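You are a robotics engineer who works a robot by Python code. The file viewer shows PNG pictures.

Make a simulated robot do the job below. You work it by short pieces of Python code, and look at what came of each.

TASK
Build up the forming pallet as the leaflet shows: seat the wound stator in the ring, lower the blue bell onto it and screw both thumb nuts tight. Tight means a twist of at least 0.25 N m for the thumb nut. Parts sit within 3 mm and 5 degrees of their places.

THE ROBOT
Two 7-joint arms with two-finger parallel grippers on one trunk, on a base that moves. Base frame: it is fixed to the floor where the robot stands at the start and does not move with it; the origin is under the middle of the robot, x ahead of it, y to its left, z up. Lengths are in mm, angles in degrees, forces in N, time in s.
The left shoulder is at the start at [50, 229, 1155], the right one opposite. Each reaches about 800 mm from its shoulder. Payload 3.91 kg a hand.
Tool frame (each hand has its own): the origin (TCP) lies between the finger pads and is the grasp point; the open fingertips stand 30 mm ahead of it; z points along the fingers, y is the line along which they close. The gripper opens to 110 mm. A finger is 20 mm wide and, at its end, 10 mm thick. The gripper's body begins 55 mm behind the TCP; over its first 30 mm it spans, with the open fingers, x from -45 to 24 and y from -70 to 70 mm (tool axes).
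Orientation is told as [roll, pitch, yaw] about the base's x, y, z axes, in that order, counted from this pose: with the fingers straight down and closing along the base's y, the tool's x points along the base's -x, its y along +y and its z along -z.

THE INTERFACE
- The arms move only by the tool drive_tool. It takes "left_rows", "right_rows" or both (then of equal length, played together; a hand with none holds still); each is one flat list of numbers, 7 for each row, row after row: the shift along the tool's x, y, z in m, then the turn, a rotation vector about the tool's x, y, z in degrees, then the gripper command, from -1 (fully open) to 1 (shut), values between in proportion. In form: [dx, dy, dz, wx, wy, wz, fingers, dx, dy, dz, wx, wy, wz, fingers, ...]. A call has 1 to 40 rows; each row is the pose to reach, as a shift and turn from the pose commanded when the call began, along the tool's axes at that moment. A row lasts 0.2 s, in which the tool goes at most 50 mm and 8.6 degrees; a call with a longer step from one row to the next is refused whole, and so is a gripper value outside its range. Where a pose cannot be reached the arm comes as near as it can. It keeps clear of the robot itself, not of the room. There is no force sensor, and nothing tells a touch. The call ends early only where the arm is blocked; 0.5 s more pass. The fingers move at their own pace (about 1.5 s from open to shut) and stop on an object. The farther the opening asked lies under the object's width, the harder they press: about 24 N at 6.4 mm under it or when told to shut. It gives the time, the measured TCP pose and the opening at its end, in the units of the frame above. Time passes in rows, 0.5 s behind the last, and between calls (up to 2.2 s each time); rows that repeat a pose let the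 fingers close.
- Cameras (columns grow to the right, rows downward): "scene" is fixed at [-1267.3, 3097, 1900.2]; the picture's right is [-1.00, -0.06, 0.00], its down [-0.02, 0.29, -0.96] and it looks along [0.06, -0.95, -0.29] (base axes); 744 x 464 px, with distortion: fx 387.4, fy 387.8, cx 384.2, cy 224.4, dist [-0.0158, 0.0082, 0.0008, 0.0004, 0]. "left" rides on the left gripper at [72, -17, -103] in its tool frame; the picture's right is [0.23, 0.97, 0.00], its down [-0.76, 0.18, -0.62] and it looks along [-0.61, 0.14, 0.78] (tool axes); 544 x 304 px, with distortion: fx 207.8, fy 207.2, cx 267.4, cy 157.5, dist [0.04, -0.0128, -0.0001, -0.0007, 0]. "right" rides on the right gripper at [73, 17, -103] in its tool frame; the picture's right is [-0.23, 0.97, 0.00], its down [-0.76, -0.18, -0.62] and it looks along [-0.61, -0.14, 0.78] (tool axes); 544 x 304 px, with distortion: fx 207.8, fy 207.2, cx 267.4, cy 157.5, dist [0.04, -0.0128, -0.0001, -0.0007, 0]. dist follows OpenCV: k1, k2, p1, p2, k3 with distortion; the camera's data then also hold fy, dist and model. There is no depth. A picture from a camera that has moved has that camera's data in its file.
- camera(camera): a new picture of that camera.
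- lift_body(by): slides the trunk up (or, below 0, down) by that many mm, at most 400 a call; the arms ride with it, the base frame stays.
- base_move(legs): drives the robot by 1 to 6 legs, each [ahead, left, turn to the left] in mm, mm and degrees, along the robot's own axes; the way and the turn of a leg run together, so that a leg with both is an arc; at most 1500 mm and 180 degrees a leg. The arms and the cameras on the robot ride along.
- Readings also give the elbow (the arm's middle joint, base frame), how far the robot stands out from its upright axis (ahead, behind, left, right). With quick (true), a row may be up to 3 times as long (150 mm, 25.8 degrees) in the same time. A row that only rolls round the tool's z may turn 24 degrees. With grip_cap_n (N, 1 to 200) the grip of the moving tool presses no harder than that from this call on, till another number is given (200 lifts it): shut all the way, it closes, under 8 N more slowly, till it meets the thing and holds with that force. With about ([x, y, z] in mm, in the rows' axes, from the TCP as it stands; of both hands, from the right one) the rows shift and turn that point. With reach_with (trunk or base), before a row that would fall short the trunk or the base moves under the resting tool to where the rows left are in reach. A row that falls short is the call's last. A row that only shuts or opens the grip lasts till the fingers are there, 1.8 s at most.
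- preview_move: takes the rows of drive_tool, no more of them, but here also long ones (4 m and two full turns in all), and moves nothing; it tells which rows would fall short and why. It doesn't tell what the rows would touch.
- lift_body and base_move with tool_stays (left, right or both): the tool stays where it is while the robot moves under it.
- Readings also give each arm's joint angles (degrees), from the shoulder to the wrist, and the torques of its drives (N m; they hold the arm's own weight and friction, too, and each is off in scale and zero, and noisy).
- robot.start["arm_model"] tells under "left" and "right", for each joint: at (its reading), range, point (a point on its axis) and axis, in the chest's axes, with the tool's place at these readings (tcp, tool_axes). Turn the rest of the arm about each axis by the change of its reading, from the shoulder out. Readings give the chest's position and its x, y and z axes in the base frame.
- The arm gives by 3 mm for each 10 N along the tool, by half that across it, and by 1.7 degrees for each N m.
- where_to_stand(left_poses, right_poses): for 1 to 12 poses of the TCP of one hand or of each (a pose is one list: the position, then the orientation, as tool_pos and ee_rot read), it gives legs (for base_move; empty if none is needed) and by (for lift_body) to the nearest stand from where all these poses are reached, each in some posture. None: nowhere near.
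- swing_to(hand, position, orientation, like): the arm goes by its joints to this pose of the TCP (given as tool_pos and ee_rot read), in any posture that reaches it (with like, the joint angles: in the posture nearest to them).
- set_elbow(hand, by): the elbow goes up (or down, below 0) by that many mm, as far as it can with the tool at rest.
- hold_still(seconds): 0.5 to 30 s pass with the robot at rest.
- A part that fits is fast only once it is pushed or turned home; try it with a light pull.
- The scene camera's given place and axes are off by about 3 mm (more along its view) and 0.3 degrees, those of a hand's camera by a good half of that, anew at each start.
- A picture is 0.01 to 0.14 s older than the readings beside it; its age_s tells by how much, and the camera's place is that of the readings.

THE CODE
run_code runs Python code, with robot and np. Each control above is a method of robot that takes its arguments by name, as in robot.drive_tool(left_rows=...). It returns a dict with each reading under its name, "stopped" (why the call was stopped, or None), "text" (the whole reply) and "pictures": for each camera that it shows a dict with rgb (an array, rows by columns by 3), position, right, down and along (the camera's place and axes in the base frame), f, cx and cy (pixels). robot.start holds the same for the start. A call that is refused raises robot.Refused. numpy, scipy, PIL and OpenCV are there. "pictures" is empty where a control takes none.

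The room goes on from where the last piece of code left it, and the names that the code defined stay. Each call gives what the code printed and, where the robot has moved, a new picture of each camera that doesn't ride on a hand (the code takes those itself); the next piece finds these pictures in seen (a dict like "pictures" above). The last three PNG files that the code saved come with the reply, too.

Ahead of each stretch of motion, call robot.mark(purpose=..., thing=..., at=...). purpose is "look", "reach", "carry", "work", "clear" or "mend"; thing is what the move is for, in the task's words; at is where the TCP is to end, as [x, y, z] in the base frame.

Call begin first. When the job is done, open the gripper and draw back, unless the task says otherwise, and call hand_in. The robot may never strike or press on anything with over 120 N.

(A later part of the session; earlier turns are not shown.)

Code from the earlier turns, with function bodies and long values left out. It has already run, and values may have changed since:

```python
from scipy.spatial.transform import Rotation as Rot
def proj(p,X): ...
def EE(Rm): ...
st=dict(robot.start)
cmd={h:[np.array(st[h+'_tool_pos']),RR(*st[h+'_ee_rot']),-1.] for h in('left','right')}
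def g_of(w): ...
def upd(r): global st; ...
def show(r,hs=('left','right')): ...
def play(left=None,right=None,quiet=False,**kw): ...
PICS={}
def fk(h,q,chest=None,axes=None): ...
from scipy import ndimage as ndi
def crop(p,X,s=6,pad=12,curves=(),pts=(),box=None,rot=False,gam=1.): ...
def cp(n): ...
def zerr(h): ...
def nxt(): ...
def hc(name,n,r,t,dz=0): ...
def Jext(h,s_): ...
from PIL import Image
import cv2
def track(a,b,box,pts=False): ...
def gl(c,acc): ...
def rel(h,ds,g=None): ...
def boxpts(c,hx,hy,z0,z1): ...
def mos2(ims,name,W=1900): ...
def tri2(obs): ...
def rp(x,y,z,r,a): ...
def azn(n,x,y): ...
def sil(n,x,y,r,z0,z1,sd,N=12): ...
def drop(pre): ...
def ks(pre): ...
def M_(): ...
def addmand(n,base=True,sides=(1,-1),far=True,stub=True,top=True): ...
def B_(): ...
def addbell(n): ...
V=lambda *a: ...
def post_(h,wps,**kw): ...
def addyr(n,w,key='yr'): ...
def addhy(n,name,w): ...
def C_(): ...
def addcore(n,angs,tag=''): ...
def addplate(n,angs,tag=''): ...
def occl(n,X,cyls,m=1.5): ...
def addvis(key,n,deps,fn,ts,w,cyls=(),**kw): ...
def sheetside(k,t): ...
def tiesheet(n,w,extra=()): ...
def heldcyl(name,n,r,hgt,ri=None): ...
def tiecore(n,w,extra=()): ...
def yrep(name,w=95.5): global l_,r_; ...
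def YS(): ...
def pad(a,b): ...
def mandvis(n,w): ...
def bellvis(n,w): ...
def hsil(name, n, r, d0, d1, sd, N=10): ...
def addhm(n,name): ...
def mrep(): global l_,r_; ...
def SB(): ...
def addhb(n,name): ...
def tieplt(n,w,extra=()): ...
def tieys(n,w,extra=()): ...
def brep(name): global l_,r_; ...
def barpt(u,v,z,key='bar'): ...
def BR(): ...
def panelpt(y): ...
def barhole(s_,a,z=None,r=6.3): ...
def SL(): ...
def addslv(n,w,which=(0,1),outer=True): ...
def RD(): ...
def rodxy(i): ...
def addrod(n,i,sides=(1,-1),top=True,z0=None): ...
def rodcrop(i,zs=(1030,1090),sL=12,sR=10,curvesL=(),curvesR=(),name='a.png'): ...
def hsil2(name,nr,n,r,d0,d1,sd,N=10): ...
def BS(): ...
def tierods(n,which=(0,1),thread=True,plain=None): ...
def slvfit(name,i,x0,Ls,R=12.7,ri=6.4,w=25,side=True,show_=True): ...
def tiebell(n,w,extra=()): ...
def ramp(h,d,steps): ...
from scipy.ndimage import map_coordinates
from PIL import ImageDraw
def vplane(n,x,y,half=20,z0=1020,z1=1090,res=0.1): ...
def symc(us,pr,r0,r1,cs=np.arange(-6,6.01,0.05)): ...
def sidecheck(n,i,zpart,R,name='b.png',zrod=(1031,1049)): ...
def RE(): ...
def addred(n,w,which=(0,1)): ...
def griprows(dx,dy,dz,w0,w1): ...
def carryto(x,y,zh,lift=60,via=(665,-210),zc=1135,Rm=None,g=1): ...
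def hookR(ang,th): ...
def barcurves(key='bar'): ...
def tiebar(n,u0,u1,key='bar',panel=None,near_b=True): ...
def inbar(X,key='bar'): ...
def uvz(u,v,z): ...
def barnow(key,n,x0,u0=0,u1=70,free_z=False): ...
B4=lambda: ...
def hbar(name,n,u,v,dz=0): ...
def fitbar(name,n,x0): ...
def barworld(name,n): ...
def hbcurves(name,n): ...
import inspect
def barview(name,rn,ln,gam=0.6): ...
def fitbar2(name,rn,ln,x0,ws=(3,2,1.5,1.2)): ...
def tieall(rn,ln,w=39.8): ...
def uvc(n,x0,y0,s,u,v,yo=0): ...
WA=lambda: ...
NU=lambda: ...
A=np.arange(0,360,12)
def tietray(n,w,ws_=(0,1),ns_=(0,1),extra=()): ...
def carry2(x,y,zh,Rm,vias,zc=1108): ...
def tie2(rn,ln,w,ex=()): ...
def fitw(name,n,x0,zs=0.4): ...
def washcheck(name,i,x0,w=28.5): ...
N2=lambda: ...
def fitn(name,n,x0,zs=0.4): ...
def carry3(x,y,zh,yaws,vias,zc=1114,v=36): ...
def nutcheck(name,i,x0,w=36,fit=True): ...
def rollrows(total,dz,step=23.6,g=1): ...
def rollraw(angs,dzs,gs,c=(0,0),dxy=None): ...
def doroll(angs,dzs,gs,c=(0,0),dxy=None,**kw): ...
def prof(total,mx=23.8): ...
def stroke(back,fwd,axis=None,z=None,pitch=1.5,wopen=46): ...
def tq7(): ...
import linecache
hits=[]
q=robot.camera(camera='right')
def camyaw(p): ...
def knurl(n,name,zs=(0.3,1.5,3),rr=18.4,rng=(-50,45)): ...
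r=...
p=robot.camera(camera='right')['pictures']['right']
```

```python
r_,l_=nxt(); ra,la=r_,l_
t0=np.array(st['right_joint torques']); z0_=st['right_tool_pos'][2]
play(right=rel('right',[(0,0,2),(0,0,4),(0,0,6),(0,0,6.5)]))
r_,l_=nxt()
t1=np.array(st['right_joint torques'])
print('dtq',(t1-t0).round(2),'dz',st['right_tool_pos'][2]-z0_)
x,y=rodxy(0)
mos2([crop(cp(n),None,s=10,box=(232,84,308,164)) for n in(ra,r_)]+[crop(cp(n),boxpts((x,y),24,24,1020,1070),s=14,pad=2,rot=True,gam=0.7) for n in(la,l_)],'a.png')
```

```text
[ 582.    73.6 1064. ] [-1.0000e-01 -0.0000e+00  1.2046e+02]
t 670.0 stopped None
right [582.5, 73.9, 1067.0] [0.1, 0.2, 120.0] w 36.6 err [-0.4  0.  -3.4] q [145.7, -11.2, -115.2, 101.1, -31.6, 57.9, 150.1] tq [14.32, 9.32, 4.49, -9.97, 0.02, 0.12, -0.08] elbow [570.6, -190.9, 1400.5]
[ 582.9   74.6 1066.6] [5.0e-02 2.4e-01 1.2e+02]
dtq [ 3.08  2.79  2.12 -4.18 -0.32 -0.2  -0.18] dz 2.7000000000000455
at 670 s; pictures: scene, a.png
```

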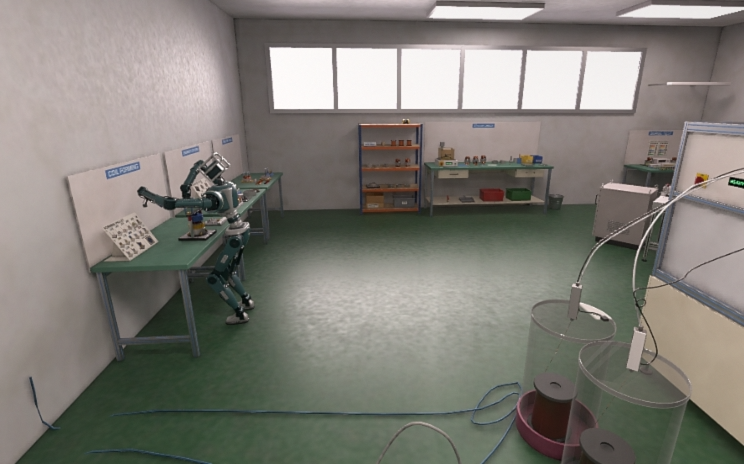

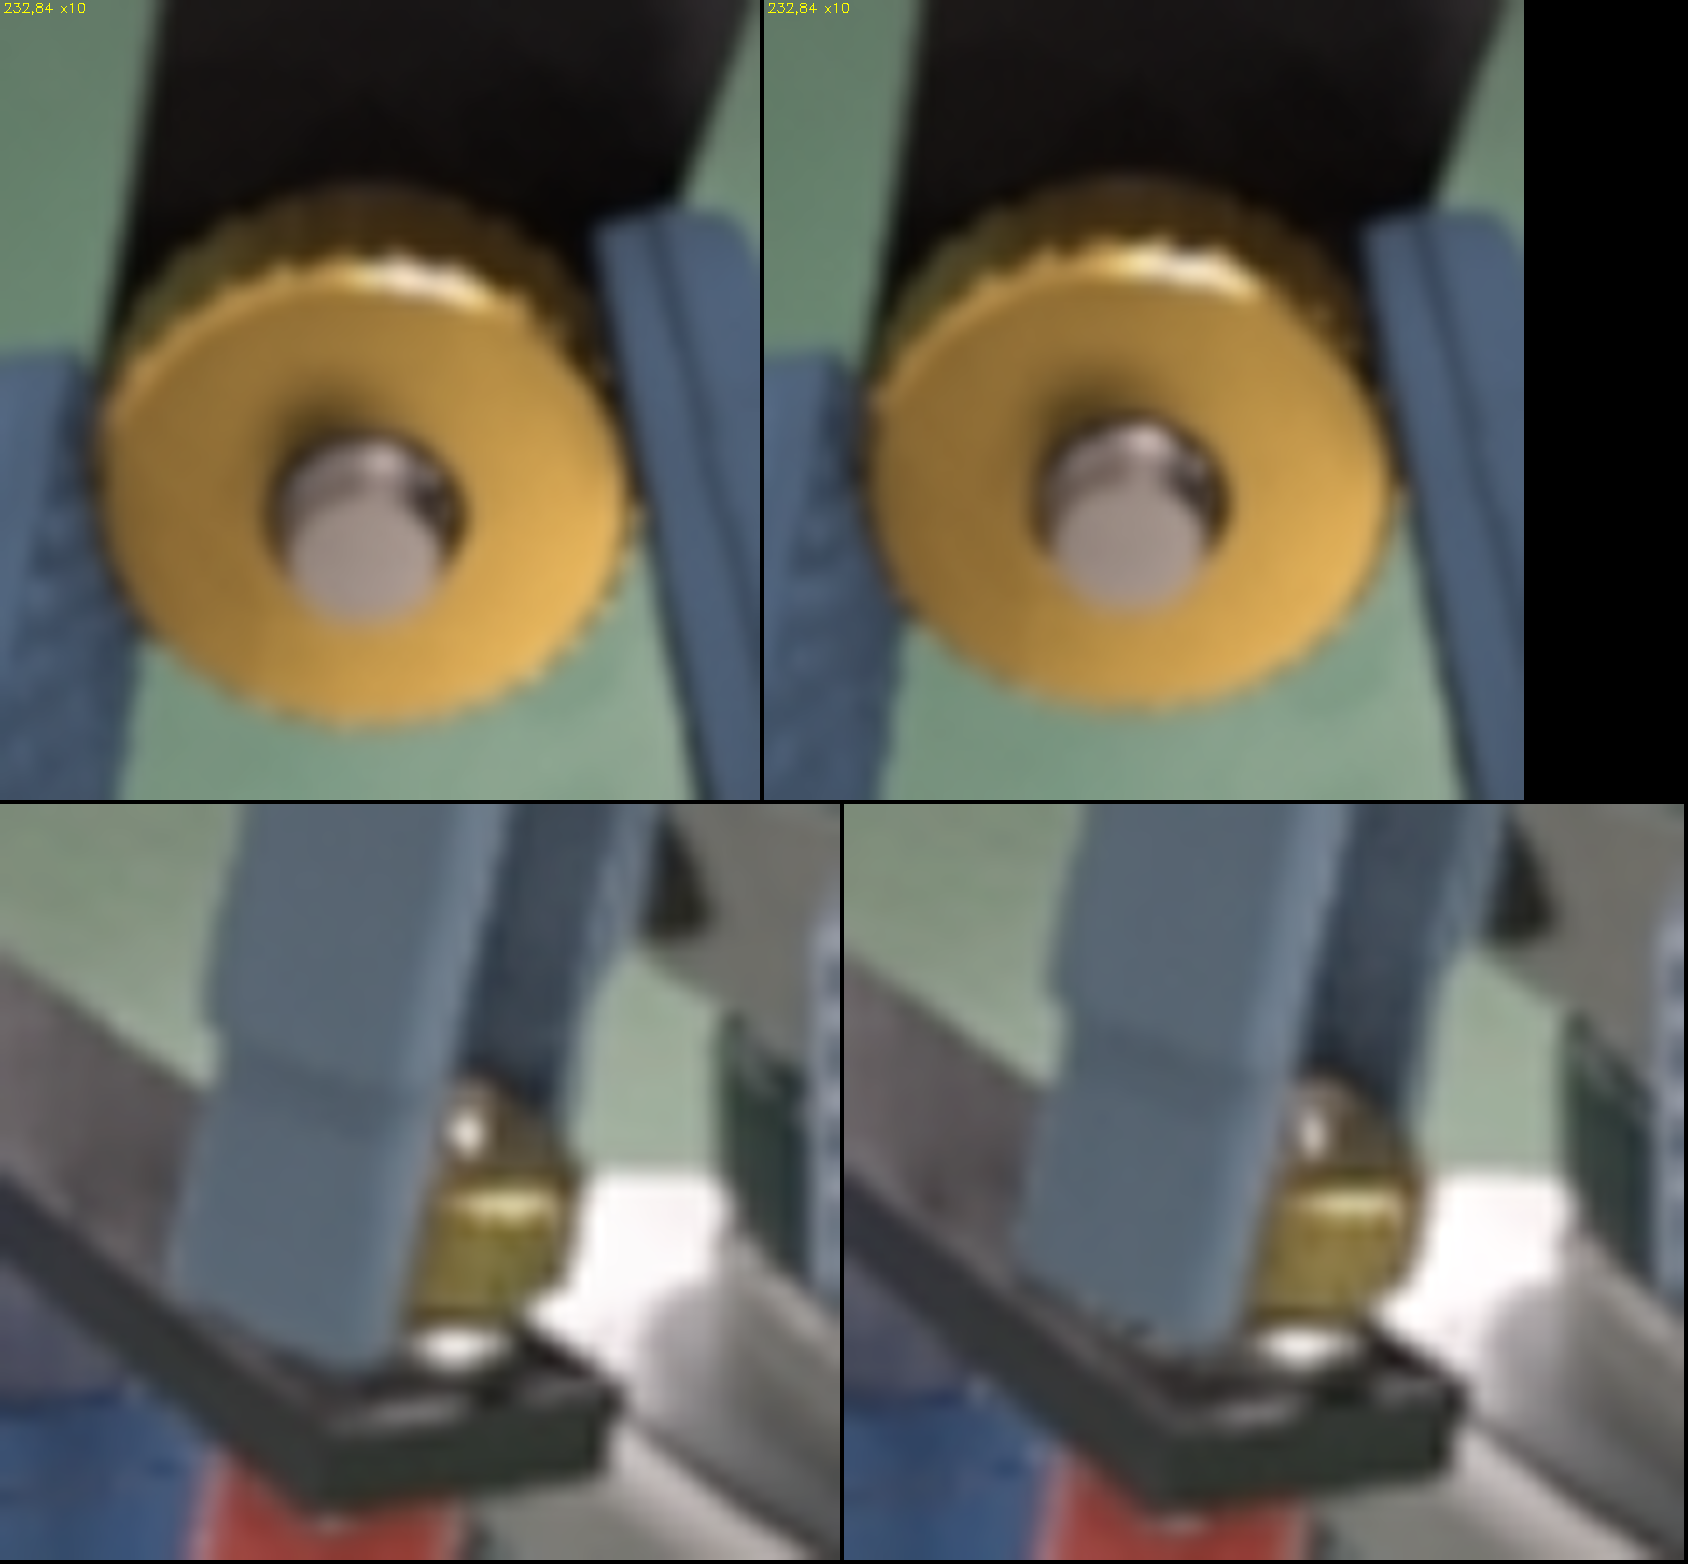

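```python
p=robot.camera(camera='right')['pictures']['right']
print('camera moved since',np.array(p['position'])-np.array(PICS[r_]['position']))
J=Jext('right',st); print(J.round(3))
sg=np.array([.4,.4,.3,.3,.1,.1,.03])
w,*_=np.linalg.lstsq(J[:,[0,1,2,5]]/sg[:,None],(t1-t0)/sg,rcond=None); print('wrench change',w.round(2),((t1-t0)-J[:,[0,1,2,5]]@w).round(2))
keys=[k for k in linecache.cache if not str(k).startswith('/')]
print(keys[:5],keys[-5:])
import re
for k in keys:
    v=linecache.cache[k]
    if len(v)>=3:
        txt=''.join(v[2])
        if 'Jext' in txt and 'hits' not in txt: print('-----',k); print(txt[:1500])
```

```text
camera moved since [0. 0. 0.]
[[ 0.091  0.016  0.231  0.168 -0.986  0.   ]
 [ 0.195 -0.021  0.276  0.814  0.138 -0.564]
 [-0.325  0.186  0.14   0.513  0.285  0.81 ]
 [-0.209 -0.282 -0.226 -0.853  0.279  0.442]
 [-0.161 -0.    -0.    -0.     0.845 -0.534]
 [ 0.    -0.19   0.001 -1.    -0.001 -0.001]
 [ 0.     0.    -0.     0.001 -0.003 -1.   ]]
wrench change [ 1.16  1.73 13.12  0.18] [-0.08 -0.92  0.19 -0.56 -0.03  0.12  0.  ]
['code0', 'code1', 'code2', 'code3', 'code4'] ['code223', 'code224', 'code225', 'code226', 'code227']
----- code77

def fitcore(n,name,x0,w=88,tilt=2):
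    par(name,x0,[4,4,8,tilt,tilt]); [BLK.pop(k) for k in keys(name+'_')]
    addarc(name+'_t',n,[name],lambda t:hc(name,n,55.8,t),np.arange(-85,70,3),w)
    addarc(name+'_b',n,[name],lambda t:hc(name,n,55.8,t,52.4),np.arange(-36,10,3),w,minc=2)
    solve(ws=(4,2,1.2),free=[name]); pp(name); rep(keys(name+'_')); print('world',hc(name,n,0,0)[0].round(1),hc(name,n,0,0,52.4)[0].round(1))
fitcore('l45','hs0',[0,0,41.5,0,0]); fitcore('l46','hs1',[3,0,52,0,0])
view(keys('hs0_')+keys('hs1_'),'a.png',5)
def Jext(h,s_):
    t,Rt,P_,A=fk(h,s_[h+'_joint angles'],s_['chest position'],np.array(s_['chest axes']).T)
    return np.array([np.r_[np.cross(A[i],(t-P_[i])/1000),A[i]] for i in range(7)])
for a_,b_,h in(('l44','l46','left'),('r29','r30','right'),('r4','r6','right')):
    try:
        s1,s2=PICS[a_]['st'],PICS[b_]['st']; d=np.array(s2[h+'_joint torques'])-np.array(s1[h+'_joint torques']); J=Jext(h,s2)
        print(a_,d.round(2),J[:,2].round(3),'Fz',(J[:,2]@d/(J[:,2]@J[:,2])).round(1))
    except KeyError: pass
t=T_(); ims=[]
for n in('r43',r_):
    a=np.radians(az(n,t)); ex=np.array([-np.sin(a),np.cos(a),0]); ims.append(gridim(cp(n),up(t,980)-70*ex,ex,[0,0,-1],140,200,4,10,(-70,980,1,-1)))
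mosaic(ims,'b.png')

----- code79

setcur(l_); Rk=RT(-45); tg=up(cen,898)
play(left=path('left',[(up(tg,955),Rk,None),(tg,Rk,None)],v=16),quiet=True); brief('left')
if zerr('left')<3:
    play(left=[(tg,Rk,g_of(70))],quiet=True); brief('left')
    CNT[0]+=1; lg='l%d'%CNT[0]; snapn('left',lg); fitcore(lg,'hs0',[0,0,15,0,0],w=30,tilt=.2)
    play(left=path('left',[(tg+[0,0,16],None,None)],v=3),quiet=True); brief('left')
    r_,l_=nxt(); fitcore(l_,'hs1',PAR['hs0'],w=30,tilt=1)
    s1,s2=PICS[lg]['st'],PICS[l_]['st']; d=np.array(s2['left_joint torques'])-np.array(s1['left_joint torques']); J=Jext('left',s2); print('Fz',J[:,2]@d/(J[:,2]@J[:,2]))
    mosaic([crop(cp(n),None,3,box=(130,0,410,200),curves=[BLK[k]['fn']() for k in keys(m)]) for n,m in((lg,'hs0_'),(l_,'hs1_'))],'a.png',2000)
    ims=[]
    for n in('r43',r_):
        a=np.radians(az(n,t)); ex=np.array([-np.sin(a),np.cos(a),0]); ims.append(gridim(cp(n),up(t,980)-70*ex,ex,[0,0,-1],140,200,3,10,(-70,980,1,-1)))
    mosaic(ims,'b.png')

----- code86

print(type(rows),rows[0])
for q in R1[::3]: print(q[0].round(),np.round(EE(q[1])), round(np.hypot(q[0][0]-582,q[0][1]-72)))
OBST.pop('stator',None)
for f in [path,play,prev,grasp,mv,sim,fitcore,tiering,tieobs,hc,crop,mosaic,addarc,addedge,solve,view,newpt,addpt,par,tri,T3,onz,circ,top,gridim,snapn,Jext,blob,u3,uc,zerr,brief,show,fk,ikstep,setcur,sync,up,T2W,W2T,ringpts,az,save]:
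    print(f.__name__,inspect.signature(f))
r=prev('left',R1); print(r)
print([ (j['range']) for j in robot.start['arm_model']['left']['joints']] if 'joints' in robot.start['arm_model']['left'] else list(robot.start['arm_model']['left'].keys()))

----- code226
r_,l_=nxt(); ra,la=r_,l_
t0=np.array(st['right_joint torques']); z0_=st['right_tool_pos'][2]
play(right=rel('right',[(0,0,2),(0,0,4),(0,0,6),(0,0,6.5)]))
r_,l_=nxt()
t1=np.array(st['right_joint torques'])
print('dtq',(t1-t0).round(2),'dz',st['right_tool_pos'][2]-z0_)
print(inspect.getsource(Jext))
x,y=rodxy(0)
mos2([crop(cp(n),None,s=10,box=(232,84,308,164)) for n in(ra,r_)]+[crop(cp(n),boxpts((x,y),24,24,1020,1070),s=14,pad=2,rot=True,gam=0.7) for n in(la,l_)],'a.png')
at 670 s; pictures: none, as the robot has not moved
```

```python
r=robot.hold_still(seconds=1.5); upd(r); show(r,['right'])
p=robot.camera(camera='right')['pictures']['right']
print('camera moved since',np.array(p['position'])-np.array(PICS[r_]['position']))
t2=np.array(st['right_joint torques'])
w,*_=np.linalg.lstsq(J[:,[0,1,2,5]]/sg[:,None],(t2-t0)/sg,rcond=None); print(w.round(2))
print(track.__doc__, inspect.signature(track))
a=PICS[r_]['rgb'].astype(np.float32).mean(2); b=p['rgb'].astype(np.float32).mean(2)
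print(cv2.phaseCorrelate(a[100:160,240:298].copy(),b[100:160,240:298].copy()))
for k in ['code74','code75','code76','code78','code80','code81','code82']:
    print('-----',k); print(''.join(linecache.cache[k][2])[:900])
```

```text
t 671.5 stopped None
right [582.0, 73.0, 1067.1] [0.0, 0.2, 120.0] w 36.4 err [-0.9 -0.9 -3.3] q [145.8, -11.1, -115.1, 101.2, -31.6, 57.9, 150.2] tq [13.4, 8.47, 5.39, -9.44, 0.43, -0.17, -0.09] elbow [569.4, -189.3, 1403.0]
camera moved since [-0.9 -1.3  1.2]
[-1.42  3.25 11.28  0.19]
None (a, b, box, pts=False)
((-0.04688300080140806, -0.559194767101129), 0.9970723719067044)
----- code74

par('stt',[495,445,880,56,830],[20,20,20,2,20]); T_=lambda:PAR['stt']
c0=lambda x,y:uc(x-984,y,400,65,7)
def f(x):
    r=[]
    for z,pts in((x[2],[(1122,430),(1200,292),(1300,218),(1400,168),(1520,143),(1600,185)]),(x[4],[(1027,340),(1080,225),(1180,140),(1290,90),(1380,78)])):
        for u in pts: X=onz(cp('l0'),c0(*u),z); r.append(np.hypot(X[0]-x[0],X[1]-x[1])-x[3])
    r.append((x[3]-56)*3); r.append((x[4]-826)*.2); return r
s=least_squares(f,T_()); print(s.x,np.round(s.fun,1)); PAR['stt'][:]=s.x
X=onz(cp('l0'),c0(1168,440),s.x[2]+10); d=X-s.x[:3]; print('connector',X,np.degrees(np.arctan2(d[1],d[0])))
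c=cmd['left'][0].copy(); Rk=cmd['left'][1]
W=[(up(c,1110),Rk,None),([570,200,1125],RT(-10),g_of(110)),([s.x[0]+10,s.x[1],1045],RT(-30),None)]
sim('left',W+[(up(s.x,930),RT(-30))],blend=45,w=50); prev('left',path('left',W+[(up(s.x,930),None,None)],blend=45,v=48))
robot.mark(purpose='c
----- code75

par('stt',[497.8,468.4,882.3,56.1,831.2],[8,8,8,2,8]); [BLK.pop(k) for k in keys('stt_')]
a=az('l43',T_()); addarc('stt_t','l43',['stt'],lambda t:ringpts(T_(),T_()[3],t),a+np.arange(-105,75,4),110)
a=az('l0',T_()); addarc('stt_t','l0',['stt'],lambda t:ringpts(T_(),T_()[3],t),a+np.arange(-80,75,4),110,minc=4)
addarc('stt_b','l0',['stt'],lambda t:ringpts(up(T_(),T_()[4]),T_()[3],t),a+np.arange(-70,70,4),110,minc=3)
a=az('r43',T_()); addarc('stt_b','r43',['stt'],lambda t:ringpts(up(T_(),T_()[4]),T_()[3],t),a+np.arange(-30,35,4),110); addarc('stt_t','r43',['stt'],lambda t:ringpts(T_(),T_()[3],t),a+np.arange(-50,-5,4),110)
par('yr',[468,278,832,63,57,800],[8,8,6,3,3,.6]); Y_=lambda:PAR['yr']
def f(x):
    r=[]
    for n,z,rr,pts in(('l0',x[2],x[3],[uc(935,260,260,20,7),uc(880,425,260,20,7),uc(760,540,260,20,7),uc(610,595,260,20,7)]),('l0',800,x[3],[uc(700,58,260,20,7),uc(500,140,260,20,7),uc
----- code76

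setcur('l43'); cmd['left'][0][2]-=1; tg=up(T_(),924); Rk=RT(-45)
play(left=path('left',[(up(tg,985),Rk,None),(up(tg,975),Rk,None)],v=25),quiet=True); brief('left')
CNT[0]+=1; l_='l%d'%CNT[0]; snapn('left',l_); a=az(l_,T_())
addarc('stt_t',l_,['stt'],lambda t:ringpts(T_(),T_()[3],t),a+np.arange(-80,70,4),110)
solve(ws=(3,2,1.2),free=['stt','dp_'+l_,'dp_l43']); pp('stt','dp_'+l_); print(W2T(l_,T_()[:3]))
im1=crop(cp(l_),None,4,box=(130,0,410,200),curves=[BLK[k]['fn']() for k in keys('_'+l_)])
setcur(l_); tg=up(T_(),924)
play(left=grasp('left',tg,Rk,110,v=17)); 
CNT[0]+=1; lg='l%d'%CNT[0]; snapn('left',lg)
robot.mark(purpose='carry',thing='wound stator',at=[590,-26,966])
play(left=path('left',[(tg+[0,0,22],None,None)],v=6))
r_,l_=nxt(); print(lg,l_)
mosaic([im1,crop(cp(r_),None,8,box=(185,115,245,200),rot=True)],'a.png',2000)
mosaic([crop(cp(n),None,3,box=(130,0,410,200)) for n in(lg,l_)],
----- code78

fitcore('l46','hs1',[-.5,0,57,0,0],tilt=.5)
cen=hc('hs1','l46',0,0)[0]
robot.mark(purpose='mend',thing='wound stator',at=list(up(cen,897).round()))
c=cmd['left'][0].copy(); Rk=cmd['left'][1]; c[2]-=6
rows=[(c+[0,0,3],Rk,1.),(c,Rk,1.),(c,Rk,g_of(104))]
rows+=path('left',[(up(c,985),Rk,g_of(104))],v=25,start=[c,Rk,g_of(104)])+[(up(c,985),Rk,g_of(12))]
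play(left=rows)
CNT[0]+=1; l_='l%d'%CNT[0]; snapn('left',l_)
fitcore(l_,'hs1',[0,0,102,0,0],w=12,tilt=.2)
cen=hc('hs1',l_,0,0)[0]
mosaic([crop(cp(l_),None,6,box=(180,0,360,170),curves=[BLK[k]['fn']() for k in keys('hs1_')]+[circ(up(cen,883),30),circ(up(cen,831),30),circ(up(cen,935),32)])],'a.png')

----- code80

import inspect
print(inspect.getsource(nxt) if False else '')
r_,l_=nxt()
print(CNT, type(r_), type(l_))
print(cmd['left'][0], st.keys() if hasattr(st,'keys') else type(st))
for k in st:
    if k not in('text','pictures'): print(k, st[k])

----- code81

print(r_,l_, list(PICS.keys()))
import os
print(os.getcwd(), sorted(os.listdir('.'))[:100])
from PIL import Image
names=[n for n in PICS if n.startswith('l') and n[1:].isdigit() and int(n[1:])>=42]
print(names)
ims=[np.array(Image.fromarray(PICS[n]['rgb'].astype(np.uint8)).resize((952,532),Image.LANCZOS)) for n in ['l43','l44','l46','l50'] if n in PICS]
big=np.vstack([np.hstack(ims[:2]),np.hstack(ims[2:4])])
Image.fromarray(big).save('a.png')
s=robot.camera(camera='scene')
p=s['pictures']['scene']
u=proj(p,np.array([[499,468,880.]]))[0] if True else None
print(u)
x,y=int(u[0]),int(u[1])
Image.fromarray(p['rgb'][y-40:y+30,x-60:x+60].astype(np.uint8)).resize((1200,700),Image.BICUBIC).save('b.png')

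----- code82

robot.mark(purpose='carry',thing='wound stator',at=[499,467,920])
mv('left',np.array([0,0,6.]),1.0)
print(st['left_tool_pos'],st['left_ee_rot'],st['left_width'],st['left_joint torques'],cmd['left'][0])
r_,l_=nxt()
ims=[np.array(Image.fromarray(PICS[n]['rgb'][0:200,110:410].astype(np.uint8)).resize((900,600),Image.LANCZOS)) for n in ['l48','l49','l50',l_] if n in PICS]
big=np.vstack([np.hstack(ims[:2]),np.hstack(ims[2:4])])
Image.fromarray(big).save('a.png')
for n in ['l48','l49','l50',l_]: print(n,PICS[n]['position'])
at 671 s; pictures: scene
```

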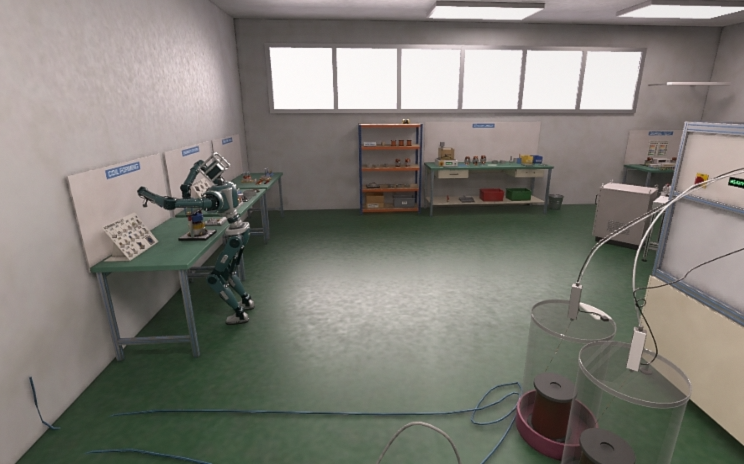

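```python
names=[n for n in PICS if n[0]=='l' and n[1:].isdigit() and 43<=int(n[1:])<=54]
s1=PICS['l44']['st']
for n in names:
    s2=PICS[n].get('st')
    if s2 is None: continue
    d=np.array(s2['left_joint torques'])-np.array(s1['left_joint torques']); Jl=Jext('left',s2)
    print(n,s2['time'],s2['left_tool_pos'],s2['left_width'],s2['left_joint torques'],'Fz %.1f'%(Jl[:,2]@d/(Jl[:,2]@Jl[:,2])))
print(robot.start['text'][:3000])
v=[(n,PICS[n]['st']['right_joint angles'][6],PICS[n]['st']['right_joint torques'][6]) for n in PICS if n[0]=='r' and 'st' in PICS[n]]
a=np.array([x[2] for x in v[:-12]]); print(len(a),np.median(a),a.std(), [x for x in v if abs(x[2]+0.08)>0.09])
```

```text
l43 216.0 [507.9, 466.0, 1048.0] 109.7 [1.91, -3.76, 5.25, -1.02, -0.07, -0.09, 0.01] Fz 3.8
l44 217.1 [496.7, 467.4, 974.9] 109.7 [0.25, -2.25, 5.3, -0.5, 0.01, 0.04, -0.06] Fz 0.0
l45 219.4 [497.0, 466.7, 924.8] 91.4 [0.93, -1.75, 6.28, -0.88, -0.49, 0.34, -0.05] Fz 3.1
l46 221.0 [496.9, 468.6, 939.9] 87.9 [4.1, -3.4, 10.62, 0.82, 0.6, 0.03, -0.07] Fz 19.6
l47 224.3 [498.8, 468.2, 985.7] 12.1 [0.66, -2.04, 5.57, -0.74, 0.01, -0.06, -0.02] Fz 1.2
l48 231.7 [498.7, 466.3, 899.5] 26.2 [0.62, -1.89, 5.65, -0.06, 0.02, -0.04, -0.04] Fz 1.4
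l49 235.4 [499.4, 467.5, 905.9] 28.1 [5.62, -3.37, 13.42, 0.98, 0.05, -0.14, -0.07] Fz 28.6
l50 235.4 [499.4, 467.5, 905.9] 28.1 [5.62, -3.37, 13.42, 0.98, 0.05, -0.14, -0.07] Fz 28.6
l51 264.2 [497.8, 468.2, 910.2] 28.1 [5.61, -2.88, 13.59, 1.09, 0.24, -0.15, 0.02] Fz 29.0
l52 280.2 [497.4, 468.6, 910.0] 28.1 [6.18, -3.28, 13.44, 0.89, 0.15, -0.08, -0.04] Fz 29.6
l53 292.9 [497.6, 467.9, 943.7] 28.1 [6.1, -3.55, 13.41, 0.92, 0.15, 0.12, -0.07] Fz 29.3
l54 315.7 [709.1, 69.1, 1009.0] 28.1 [20.89, 0.56, 14.72, -3.21, 0.0, -0.16, -0.07] Fz 45.4
time: 0.0
left_tool_pos: [468.0, 105.4, 1132.1]
left_ee_rot: [-0.1, 0.0, 0.0]
left_width: 110.1
left_joint angles: [99.5, 26.0, -72.4, 87.7, 98.2, -111.9, 64.6]
left_joint torques: [12.49, -0.08, 5.75, -1.32, 0.06, -0.02, -0.01]
left_elbow: [330.8, 345.2, 1205.3]
right_tool_pos: [321.1, -265.8, 1136.4]
right_ee_rot: [0.0, 0.0, 0.1]
right_width: 109.9
right_joint angles: [-10.6, 126.6, 33.3, 123.8, -49.8, 84.6, -133.8]
right_joint torques: [7.15, 4.89, 4.15, -4.95, 0.09, -0.07, -0.09]
right_elbow: [101.7, -470.7, 1341.7]
trunk travel left (down, up): [-375.0, 128.0]
robot x, y, heading: [2.1, -0.0, 0.1]
stands out: [514.0, 295.0, 417.0, 545.0]
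chest position: [-0.6, 0.1, 1155.9]
chest axes: [[1.0, 0.0, 0.0], [0.0, 1.0, 0.0], [0.0, 0.0, 1.0]]
111 -0.09 0.022297251797205375 [('r132', 142.3, 0.08), ('r133', 149.4, 0.05), ('r134', 149.9, 0.1)]
at 671 s; pictures: none, as the robot has not moved
```

```python
def feat(s,h):
    t,Rt,P_,Ax=fk(h,s[h+'_joint angles'],s['chest position'],np.array(s['chest axes']).T)
    # gravity regressor: point masses at joints and tcp
    pts=[P_[2],P_[3],P_[4],P_[5],P_[6],t]; first=[2,3,4,5,6,7]
    F=np.zeros((7,len(pts)))
    for j,(X,f) in enumerate(zip(pts,first)):
        for i in range(min(f,7)): F[i,j]=np.cross(Ax[i],(X-P_[i])/1000)[2]
    return F
for h in('right','left'):
    S=[(n,PICS[n]['st']) for n in PICS if n[0]==h[0] and 'st' in PICS[n] and n[1:].isdigit()]
    free=[(n,s) for n,s in S if s[h+'_width']>100 or n in('r109','r114','r120')]
    X=[];Y=[]
    for n,s in free:
        F=feat(s,h); X.append(np.c_[F,np.eye(7)][:4]); Y.append(np.array(s[h+'_joint torques'])[:4])
    X=np.vstack(X);Y=np.concatenate(Y); co=np.linalg.solve(X.T@X+1e-3*np.eye(X.shape[1]),X.T@Y); print(h,len(free),'rms',(X@co-Y).std().round(2))
    out=[]
    for n,s in S:
        if s[h+'_width']>100: continue
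        F=feat(s,h); res=(np.array(s[h+'_joint torques'])-np.c_[F,np.eye(7)]@co)[:4]; j=F[:4,-1]
        out.append(f"{n}:w{s[h+'_width']:.0f}/z{s[h+'_tool_pos'][2]:.0f}/F{j@res/(j@j):.0f}")
    print(' '.join(out))
```

```text
right 30 rms 0.16
r8:w78/z891/F10 r9:w78/z871/F6 r10:w78/z871/F-5 r11:w50/z916/F-2 r12:w34/z898/F4 r13:w15/z912/F4 r14:w15/z898/F2 r15:w15/z866/F-14 r16:w14/z864/F3 r17:w30/z902/F-2 r18:w15/z892/F-1 r19:w15/z891/F-0 r20:w15/z871/F3 r21:w15/z870/F3 r22:w30/z901/F0 r23:w15/z1125/F-2 r24:w15/z896/F5 r25:w30/z901/F-1 r26:w14/z1122/F-1 r27:w14/z898/F-0 r28:w30/z901/F2 r29:w63/z934/F0 r30:w78/z868/F20 r31:w78/z1136/F18 r32:w78/z910/F18 r33:w78/z887/F-5 r34:w64/z971/F-1 r68:w40/z984/F-0 r69:w18/z939/F-1 r70:w18/z1139/F3 r71:w18/z1112/F5 r72:w18/z1057/F3 r73:w18/z1013/F-15 r74:w50/z1076/F-2 r75:w36/z1018/F1 r76:w36/z1018/F-0 r77:w36/z1018/F0 r78:w36/z1019/F-1 r79:w24/z976/F0 r80:w25/z1230/F1 r81:w25/z1226/F-0 r82:w25/z1222/F0 r83:w25/z1211/F1 r84:w25/z1005/F-1 r85:w37/z1015/F-1 r86:w24/z1230/F4 r87:w24/z1226/F4 r88:w24/z1214/F4 r89:w24/z1002/F6 r90:w36/z900/F3 r91:w24/z1115/F-2 r92:w24/z1103/F-2 r93:w24/z1027/F-11 r94:w36/z899/F1 r95:w24/z1118/F0 r96:w24/z1106/F-0 r97:w24/z1032/F-7 r98:w0/z850/F-0 r99:w0/z833/F-1 r100:w0/z835/F-6 r101:w0/z833/F-6 r102:w66/z907/F-0 r103:w40/z834/F1 r104:w40/z903/F10 r105:w40/z1097/F7 r106:w40/z1091/F8 r107:w40/z1081/F6 r108:w40/z1050/F2 r109:w47/z878/F0 r110:w28/z852/F0 r111:w28/z1087/F-4 r112:w28/z1084/F-3 r113:w28/z1076/F-3 r114:w44/z878/F-0 r115:w29/z853/F1 r116:w29/z1086/F2 r117:w29/z1084/F-1 r118:w28/z1077/F-1 r119:w28/z1070/F-2 r120:w52/z876/F0 r121:w36/z849/F1 r122:w36/z1093/F-1 r123:w36/z1088/F-2 r124:w36/z1084/F-1 r125:w36/z1082/F-2 r126:w36/z1074/F-9 r127:w36/z1073/F-11 r128:w36/z1070/F-5 r129:w36/z1070/F-9 r130:w36/z1067/F-7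 r131:w35/z1066/F-3 r132:w36/z1064/F-6 r133:w36/z1064/F-0 r134:w37/z1064/F-3 r135:w37/z1067/F11
left 81 rms 0.18
l35:w56/z921/F1 l36:w27/z1125/F1 l37:w27/z1125/F1 l38:w27/z928/F2 l39:w27/z918/F-2 l40:w27/z915/F0 l41:w27/z880/F-3 l42:w44/z951/F1 l45:w91/z925/F2 l46:w88/z940/F18 l47:w12/z986/F-0 l48:w26/z900/F-0 l49:w28/z906/F27 l50:w28/z906/F27 l51:w28/z910/F28 l52:w28/z910/F28 l53:w28/z944/F28 l54:w28/z1009/F26 l55:w28/z1006/F28 l56:w28/z973/F11 l57:w28/z965/F28 l58:w28/z954/F4 l59:w8/z1009/F2 l60:w50/z885/F-1 l61:w80/z858/F0 l62:w95/z892/F0 l63:w96/z1057/F3 l64:w96/z1020/F2 l65:w96/z990/F3 l66:w96/z962/F1 l67:w92/z961/F2 l68:w62/z914/F0 l69:w40/z879/F-0 l70:w40/z1073/F6 l71:w40/z1073/F6 l72:w40/z1073/F6 l73:w40/z1074/F5 l74:w40/z1073/F6 l75:w40/z1099/F8 l76:w40/z1060/F6 l77:w40/z1047/F5 l78:w40/z1030/F-9
at 671 s; pictures: none, as the robot has not moved
```

```python
r_,l_=nxt(); ra=r_
play(right=ramp('right',(0,0,4.5),[1]*9))
r_,l_=nxt()
t3=np.array(st['right_joint torques'])
w,*_=np.linalg.lstsq(J[:,[0,1,2,5]]/sg[:,None],(t3-t0)/sg,rcond=None); print('wrench vs before pull',w.round(2),'zerr',zerr('right'))
a=PICS[ra]['rgb'].astype(np.float32).mean(2); b=PICS[r_]['rgb'].astype(np.float32).mean(2)
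print(cv2.phaseCorrelate(a[100:160,240:298].copy(),b[100:160,240:298].copy()))
mos2([crop(cp(n),None,s=10,box=(232,84,308,164)) for n in(ra,r_)],'a.png')
```

```text
[ 582.3   73.6 1067.3] [-5.0000e-02  2.2000e-01  1.1998e+02]
t 673.4 stopped None
right [581.7, 74.1, 1072.4] [0.1, 0.1, 120.0] w 36.6 err [-1.2  0.2 -2.5] q [146.0, -10.7, -114.8, 100.8, -31.3, 58.7, 149.8] tq [14.29, 9.26, 4.39, -10.73, -0.15, -0.15, -0.09] elbow [570.2, -188.3, 1403.6]
[ 581.9   74.4 1072. ] [7.0000e-02 1.9000e-01 1.2003e+02]
wrench vs before pull [ 2.24  3.29 12.84  0.19] zerr -2.4750000000001364
((0.803543414678952, -0.9365790164394383), 0.3894768529468112)
at 673 s; pictures: scene, a.png
```

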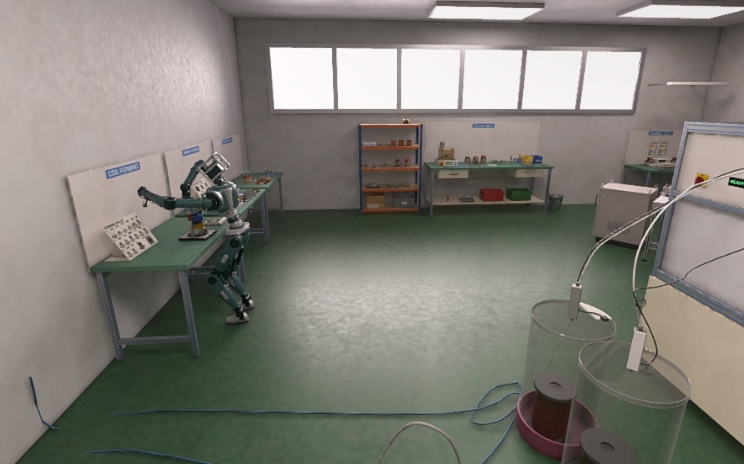

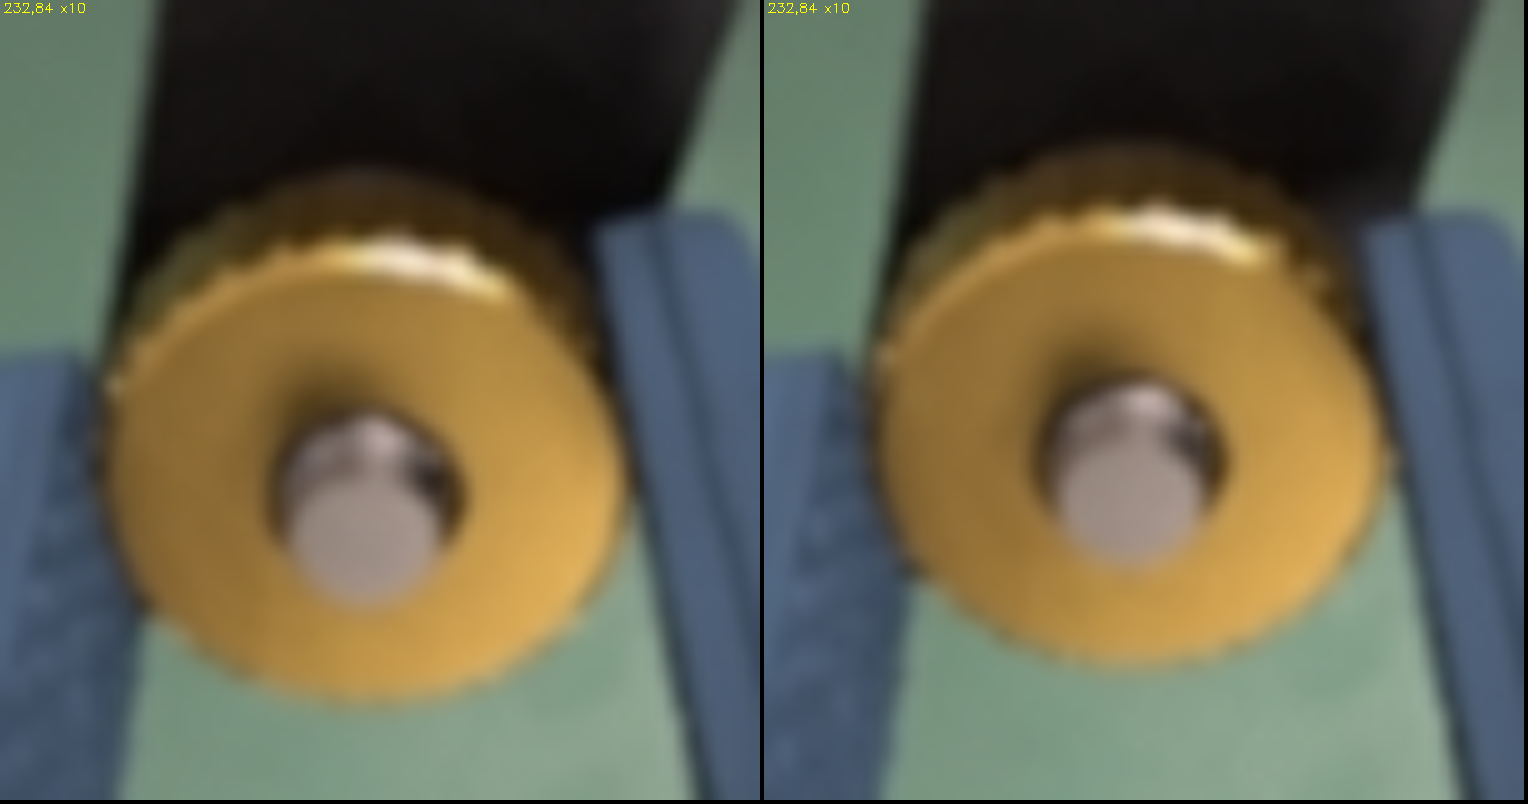

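```python
robot.mark(purpose='work',thing='first thumb nut',at=[582.9,73.9,1079])
z0_=cmd['right'][0][2]
ab=prof(-125); n=len(ab); print(n)
zs=[1080,1084,1085,1085,1085,1084,1083][:n]
gs=[g_of(42),g_of(42),g_of(40),g_of(24),g_of(24),g_of(24),g_of(24)][:n]
r=doroll([0]+list(ab),[0]+[z0_-z for z in zs],[g_of(42)]+gs)
r_,l_=nxt(); tfree=np.array(st['right_joint torques']); sfree=dict(st)
def nutpic(i,name='a.png',ztop=1046.8):
    x,y=rodxy(i)
    us,zs,im,e=vplane(l_,x,y,half=32,z0=1015,z1=1085)
    I=Image.fromarray((255*(np.clip(im,0,255)/255)**0.7).astype(np.uint8)); d=ImageDraw.Draw(I)
    for s_ in(-18.3,-5.4,0,5.4,18.3):
        for yy in range(0,700,12): d.line([(s_+32)*10,yy,(s_+32)*10,yy+2],fill=(255,0,0))
    for z in range(1020,1085,5): d.line([0,(1085-z)*10,8,(1085-z)*10],fill=(255,255,0)); d.text((10,(1085-z)*10-5),str(z),fill=(255,255,0))
    cv_=[rp(x,y,RD()[4],RD()[5],A),rp(x,y,ztop,18.3,A)]
    mos2([np.array(I),crop(cp(r_),rp(x,y,ztop,26,A),s=11,pad=2,curves=cv_,gam=0.8)],name)
nutpic(0)
```

```text
7
Traceback (most recent call last):
  File "code232", line 6, in <module>
    r=doroll([0]+list(ab),[0]+[z0_-z for z in zs],[g_of(42)]+gs)
  File "code215", line 11, in doroll
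    r=robot.drive_tool(right_rows=flat,**kw); upd(r); cmd['right']=end
Refused: row 2 steps farther than a row can; nothing moved
at 673 s; pictures: scene
```

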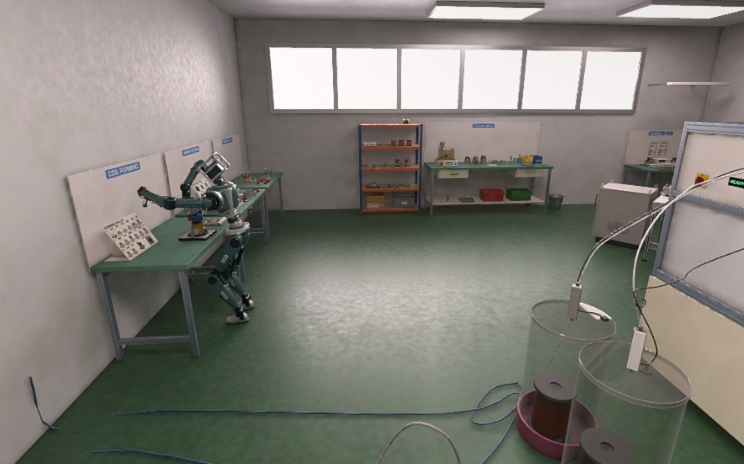

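```python
ab=[-8]+list(-8-np.cumsum([21,22,22,22,20,10]))
zs=[1083.5]*7
gs=[g_of(42),g_of(42),g_of(42),g_of(24),g_of(24),g_of(24),g_of(24)]
r=doroll([0]+ab,[0]+[z0_-z for z in zs],[g_of(42)]+gs)
r_,l_=nxt(); tfree=np.array(st['right_joint torques']); sfree=dict(st)
def nutpic(i,name='a.png',ztop=1046.8):
    x,y=rodxy(i)
    us,zs,im,e=vplane(l_,x,y,half=32,z0=1015,z1=1085)
    I=Image.fromarray((255*(np.clip(im,0,255)/255)**0.7).astype(np.uint8)); d=ImageDraw.Draw(I)
    for s_ in(-18.3,-5.4,0,5.4,18.3):
        for yy in range(0,700,12): d.line([(s_+32)*10,yy,(s_+32)*10,yy+2],fill=(255,0,0))
    for z in range(1020,1085,5): d.line([0,(1085-z)*10,8,(1085-z)*10],fill=(255,255,0)); d.text((10,(1085-z)*10-5),str(z),fill=(255,255,0))
    cv_=[rp(x,y,RD()[4],RD()[5],A),rp(x,y,ztop,18.3,A)]
    mos2([np.array(I),crop(cp(r_),rp(x,y,ztop,26,A),s=11,pad=2,curves=cv_,gam=0.8)],name)
tie2(r_,l_,24,[(582,73.7,19,1029,1047)])
nutpic(0)
```

```text
t 676.1 stopped None
right [580.9, 74.2, 1085.1] [0.1, 0.3, -115.1] w 24.5 err [-2.   0.3  1.6] q [123.8, -3.6, -95.6, 100.3, -57.8, 77.6, 43.4] tq [12.45, 3.14, 5.02, -4.28, 0.08, -0.11, -0.06] elbow [656.8, -214.7, 1329.7]
[ 581.6   74.2 1084.7] [ 8.0000e-02  3.8000e-01 -1.1505e+02]
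dp_r138 [ 0.33 -1.91 -0.03 -0.18  0.09  0.02] +- [0.21 0.32 0.26 0.07 0.05 0.07]
dp_l138 [ 0.11 -0.2   0.49 -0.05 -0.07  0.02] +- [0.45 0.52 0.46 0.06 0.06 0.08]
at 676 s; pictures: scene, a.png
```

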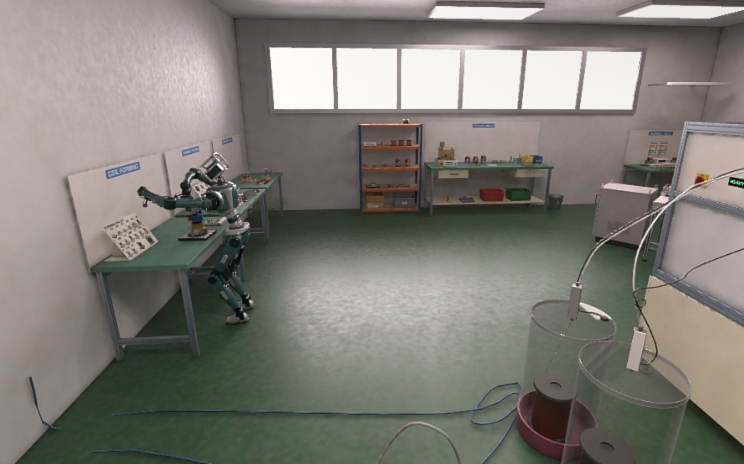

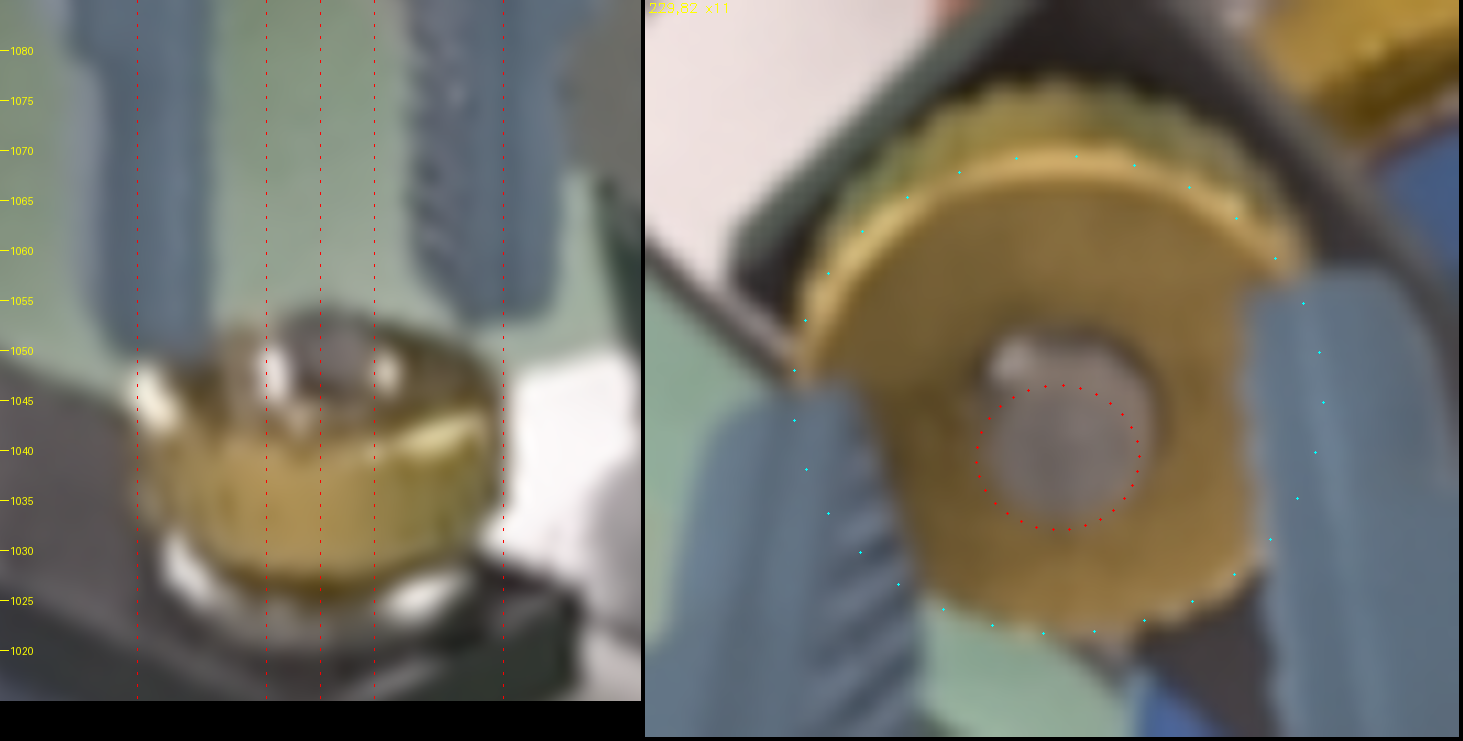

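```python
def wrench(t_ref):
    J=Jext('right',st); d=np.array(st['right_joint torques'])-t_ref; d[6]=st['right_joint torques'][6]+0.085
    w,*_=np.linalg.lstsq(J[:,[0,1,2,5]]/sg[:,None],d/sg,rcond=None); return w.round(2)
play(right=ramp('right',(0,0,-15),[2.5,2.5,2,2,2,2,2]))
print('force on nut',wrench(tfree),'zerr',zerr('right'))
r_,l_=nxt(); rb=r_
tie2(r_,l_,24,[(582,73.7,19,1029,1047)])
nutpic(0)
```

```text
t 677.7 stopped None
right [581.6, 72.6, 1079.5] [0.1, 0.4, -115.1] w 24.4 err [-1.3 -1.3 11. ] q [123.2, -3.7, -96.2, 100.6, -58.5, 76.8, 43.6] tq [4.52, -0.71, -0.65, 0.11, -0.14, -0.58, -0.05] elbow [658.7, -212.7, 1325.0]
force on nut [ -0.2    2.6  -26.27  -0.03] zerr 11.0
[ 581.5   72.7 1079.6] [-1.0000e-02  4.9000e-01 -1.1511e+02]
dp_r139 [ 1.12 -0.86 -1.17 -0.11 -0.04  0.08] +- [0.21 0.31 0.27 0.07 0.05 0.07]
dp_l139 [-0.64  0.15 -0.16 -0.03 -0.05 -0.09] +- [0.45 0.52 0.46 0.06 0.06 0.08]
at 678 s; pictures: scene, a.png
```

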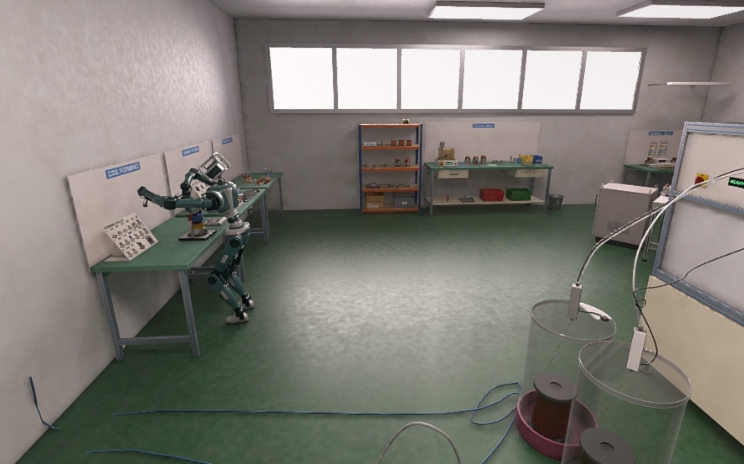

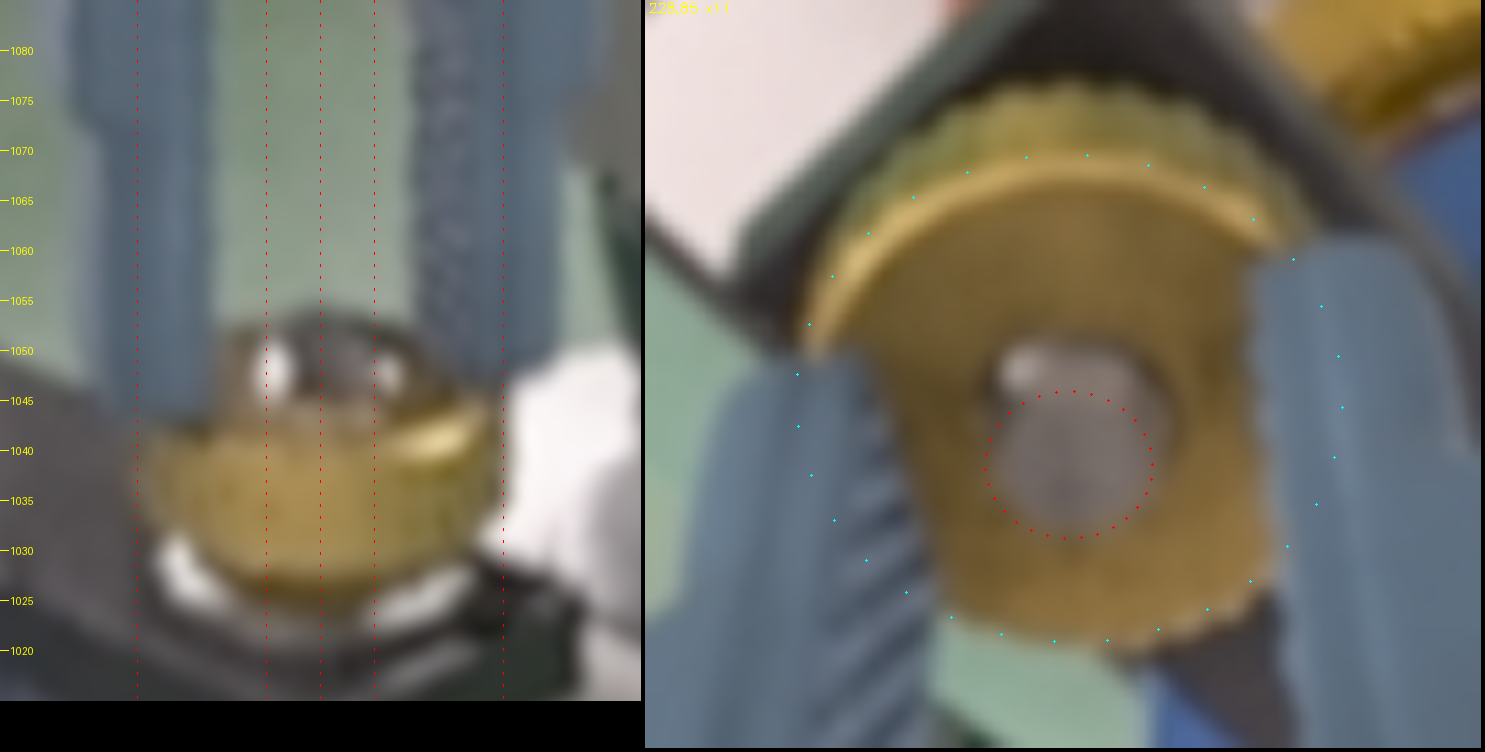

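```python
def kphase(n,i,ztop=1046.8,zs=(3,5,7,9,11)):
    x,y=rodxy(i); a0,_=azn(n,x,y); t=a0+np.arange(-45,45,0.5); im=PICS[n]['rgb'].astype(float).mean(2); out=[]
    for dz in zs:
        uv=proj(cp(n),rp(x,y,ztop-dz,18.4,t)); s=np.log(map_coordinates(im,[uv[:,1],uv[:,0]],order=3)+5); s-=ndi.gaussian_filter1d(s,14)
        v=np.sum(s*np.hanning(len(s))*np.exp(-1j*30*np.radians(t))); out.append((round(abs(v),1),round(-np.degrees(np.angle(v))/30,1)))
    return [(float(a),float(b)) for a,b in out]
a=np.cumsum([1.25]*4)
r=doroll(a,0*a,[cmd['right'][2]]*len(a))
print('wrench',wrench(tfree),'yaw lag',st['right_ee_rot'][2]-EE(cmd['right'][1])[2])
r_,l_=nxt()
tie2(r_,l_,24,[(582,73.7,19,1029,1047)])
for n in('r138',rb,r_): print(n,kphase(n,0,zs=(1,3,6,9,11,12.5)))
mos2([crop(cp(n),None,s=11,box=(225,66,301,134)) for n in(rb,r_)],'a.png')
```

```text
t 678.9 stopped None
right [581.4, 72.6, 1079.4] [0.0, 0.2, -119.8] w 24.5 err [-1.5 -1.3 10.9] q [123.7, -3.9, -96.7, 100.3, -57.7, 76.5, 47.7] tq [5.8, -0.96, -0.55, -0.84, -0.12, -0.75, 0.14] elbow [657.5, -213.0, 1329.0]
wrench [ -0.07   3.55 -24.64  -0.22] yaw lag 0.39999999999996305
[ 582.    72.6 1079.4] [-4.0000e-02  2.8000e-01 -1.1969e+02]
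dp_r140 [-0.09 -0.73 -0.63 -0.08  0.09 -0.06] +- [0.21 0.31 0.26 0.07 0.05 0.07]
dp_l140 [-0.56  0.03 -0.18 -0.03 -0.05 -0.08] +- [0.44 0.52 0.46 0.06 0.06 0.08]
r138 [(0.8, 3.5), (1.0, 3.3), (0.2, -1.1), (1.6, 3.7), (4.5, 3.8), (6.4, 3.9)]
r139 [(0.2, 5.3), (0.4, -5.7), (0.4, 3.9), (2.9, 3.5), (5.9, 3.7), (6.4, 3.7)]
r140 [(0.4, 1.1), (0.2, -2.3), (0.0, 2.8), (2.9, 2.8), (5.4, 2.9), (5.2, 2.9)]
at 679 s; pictures: scene, a.png
```

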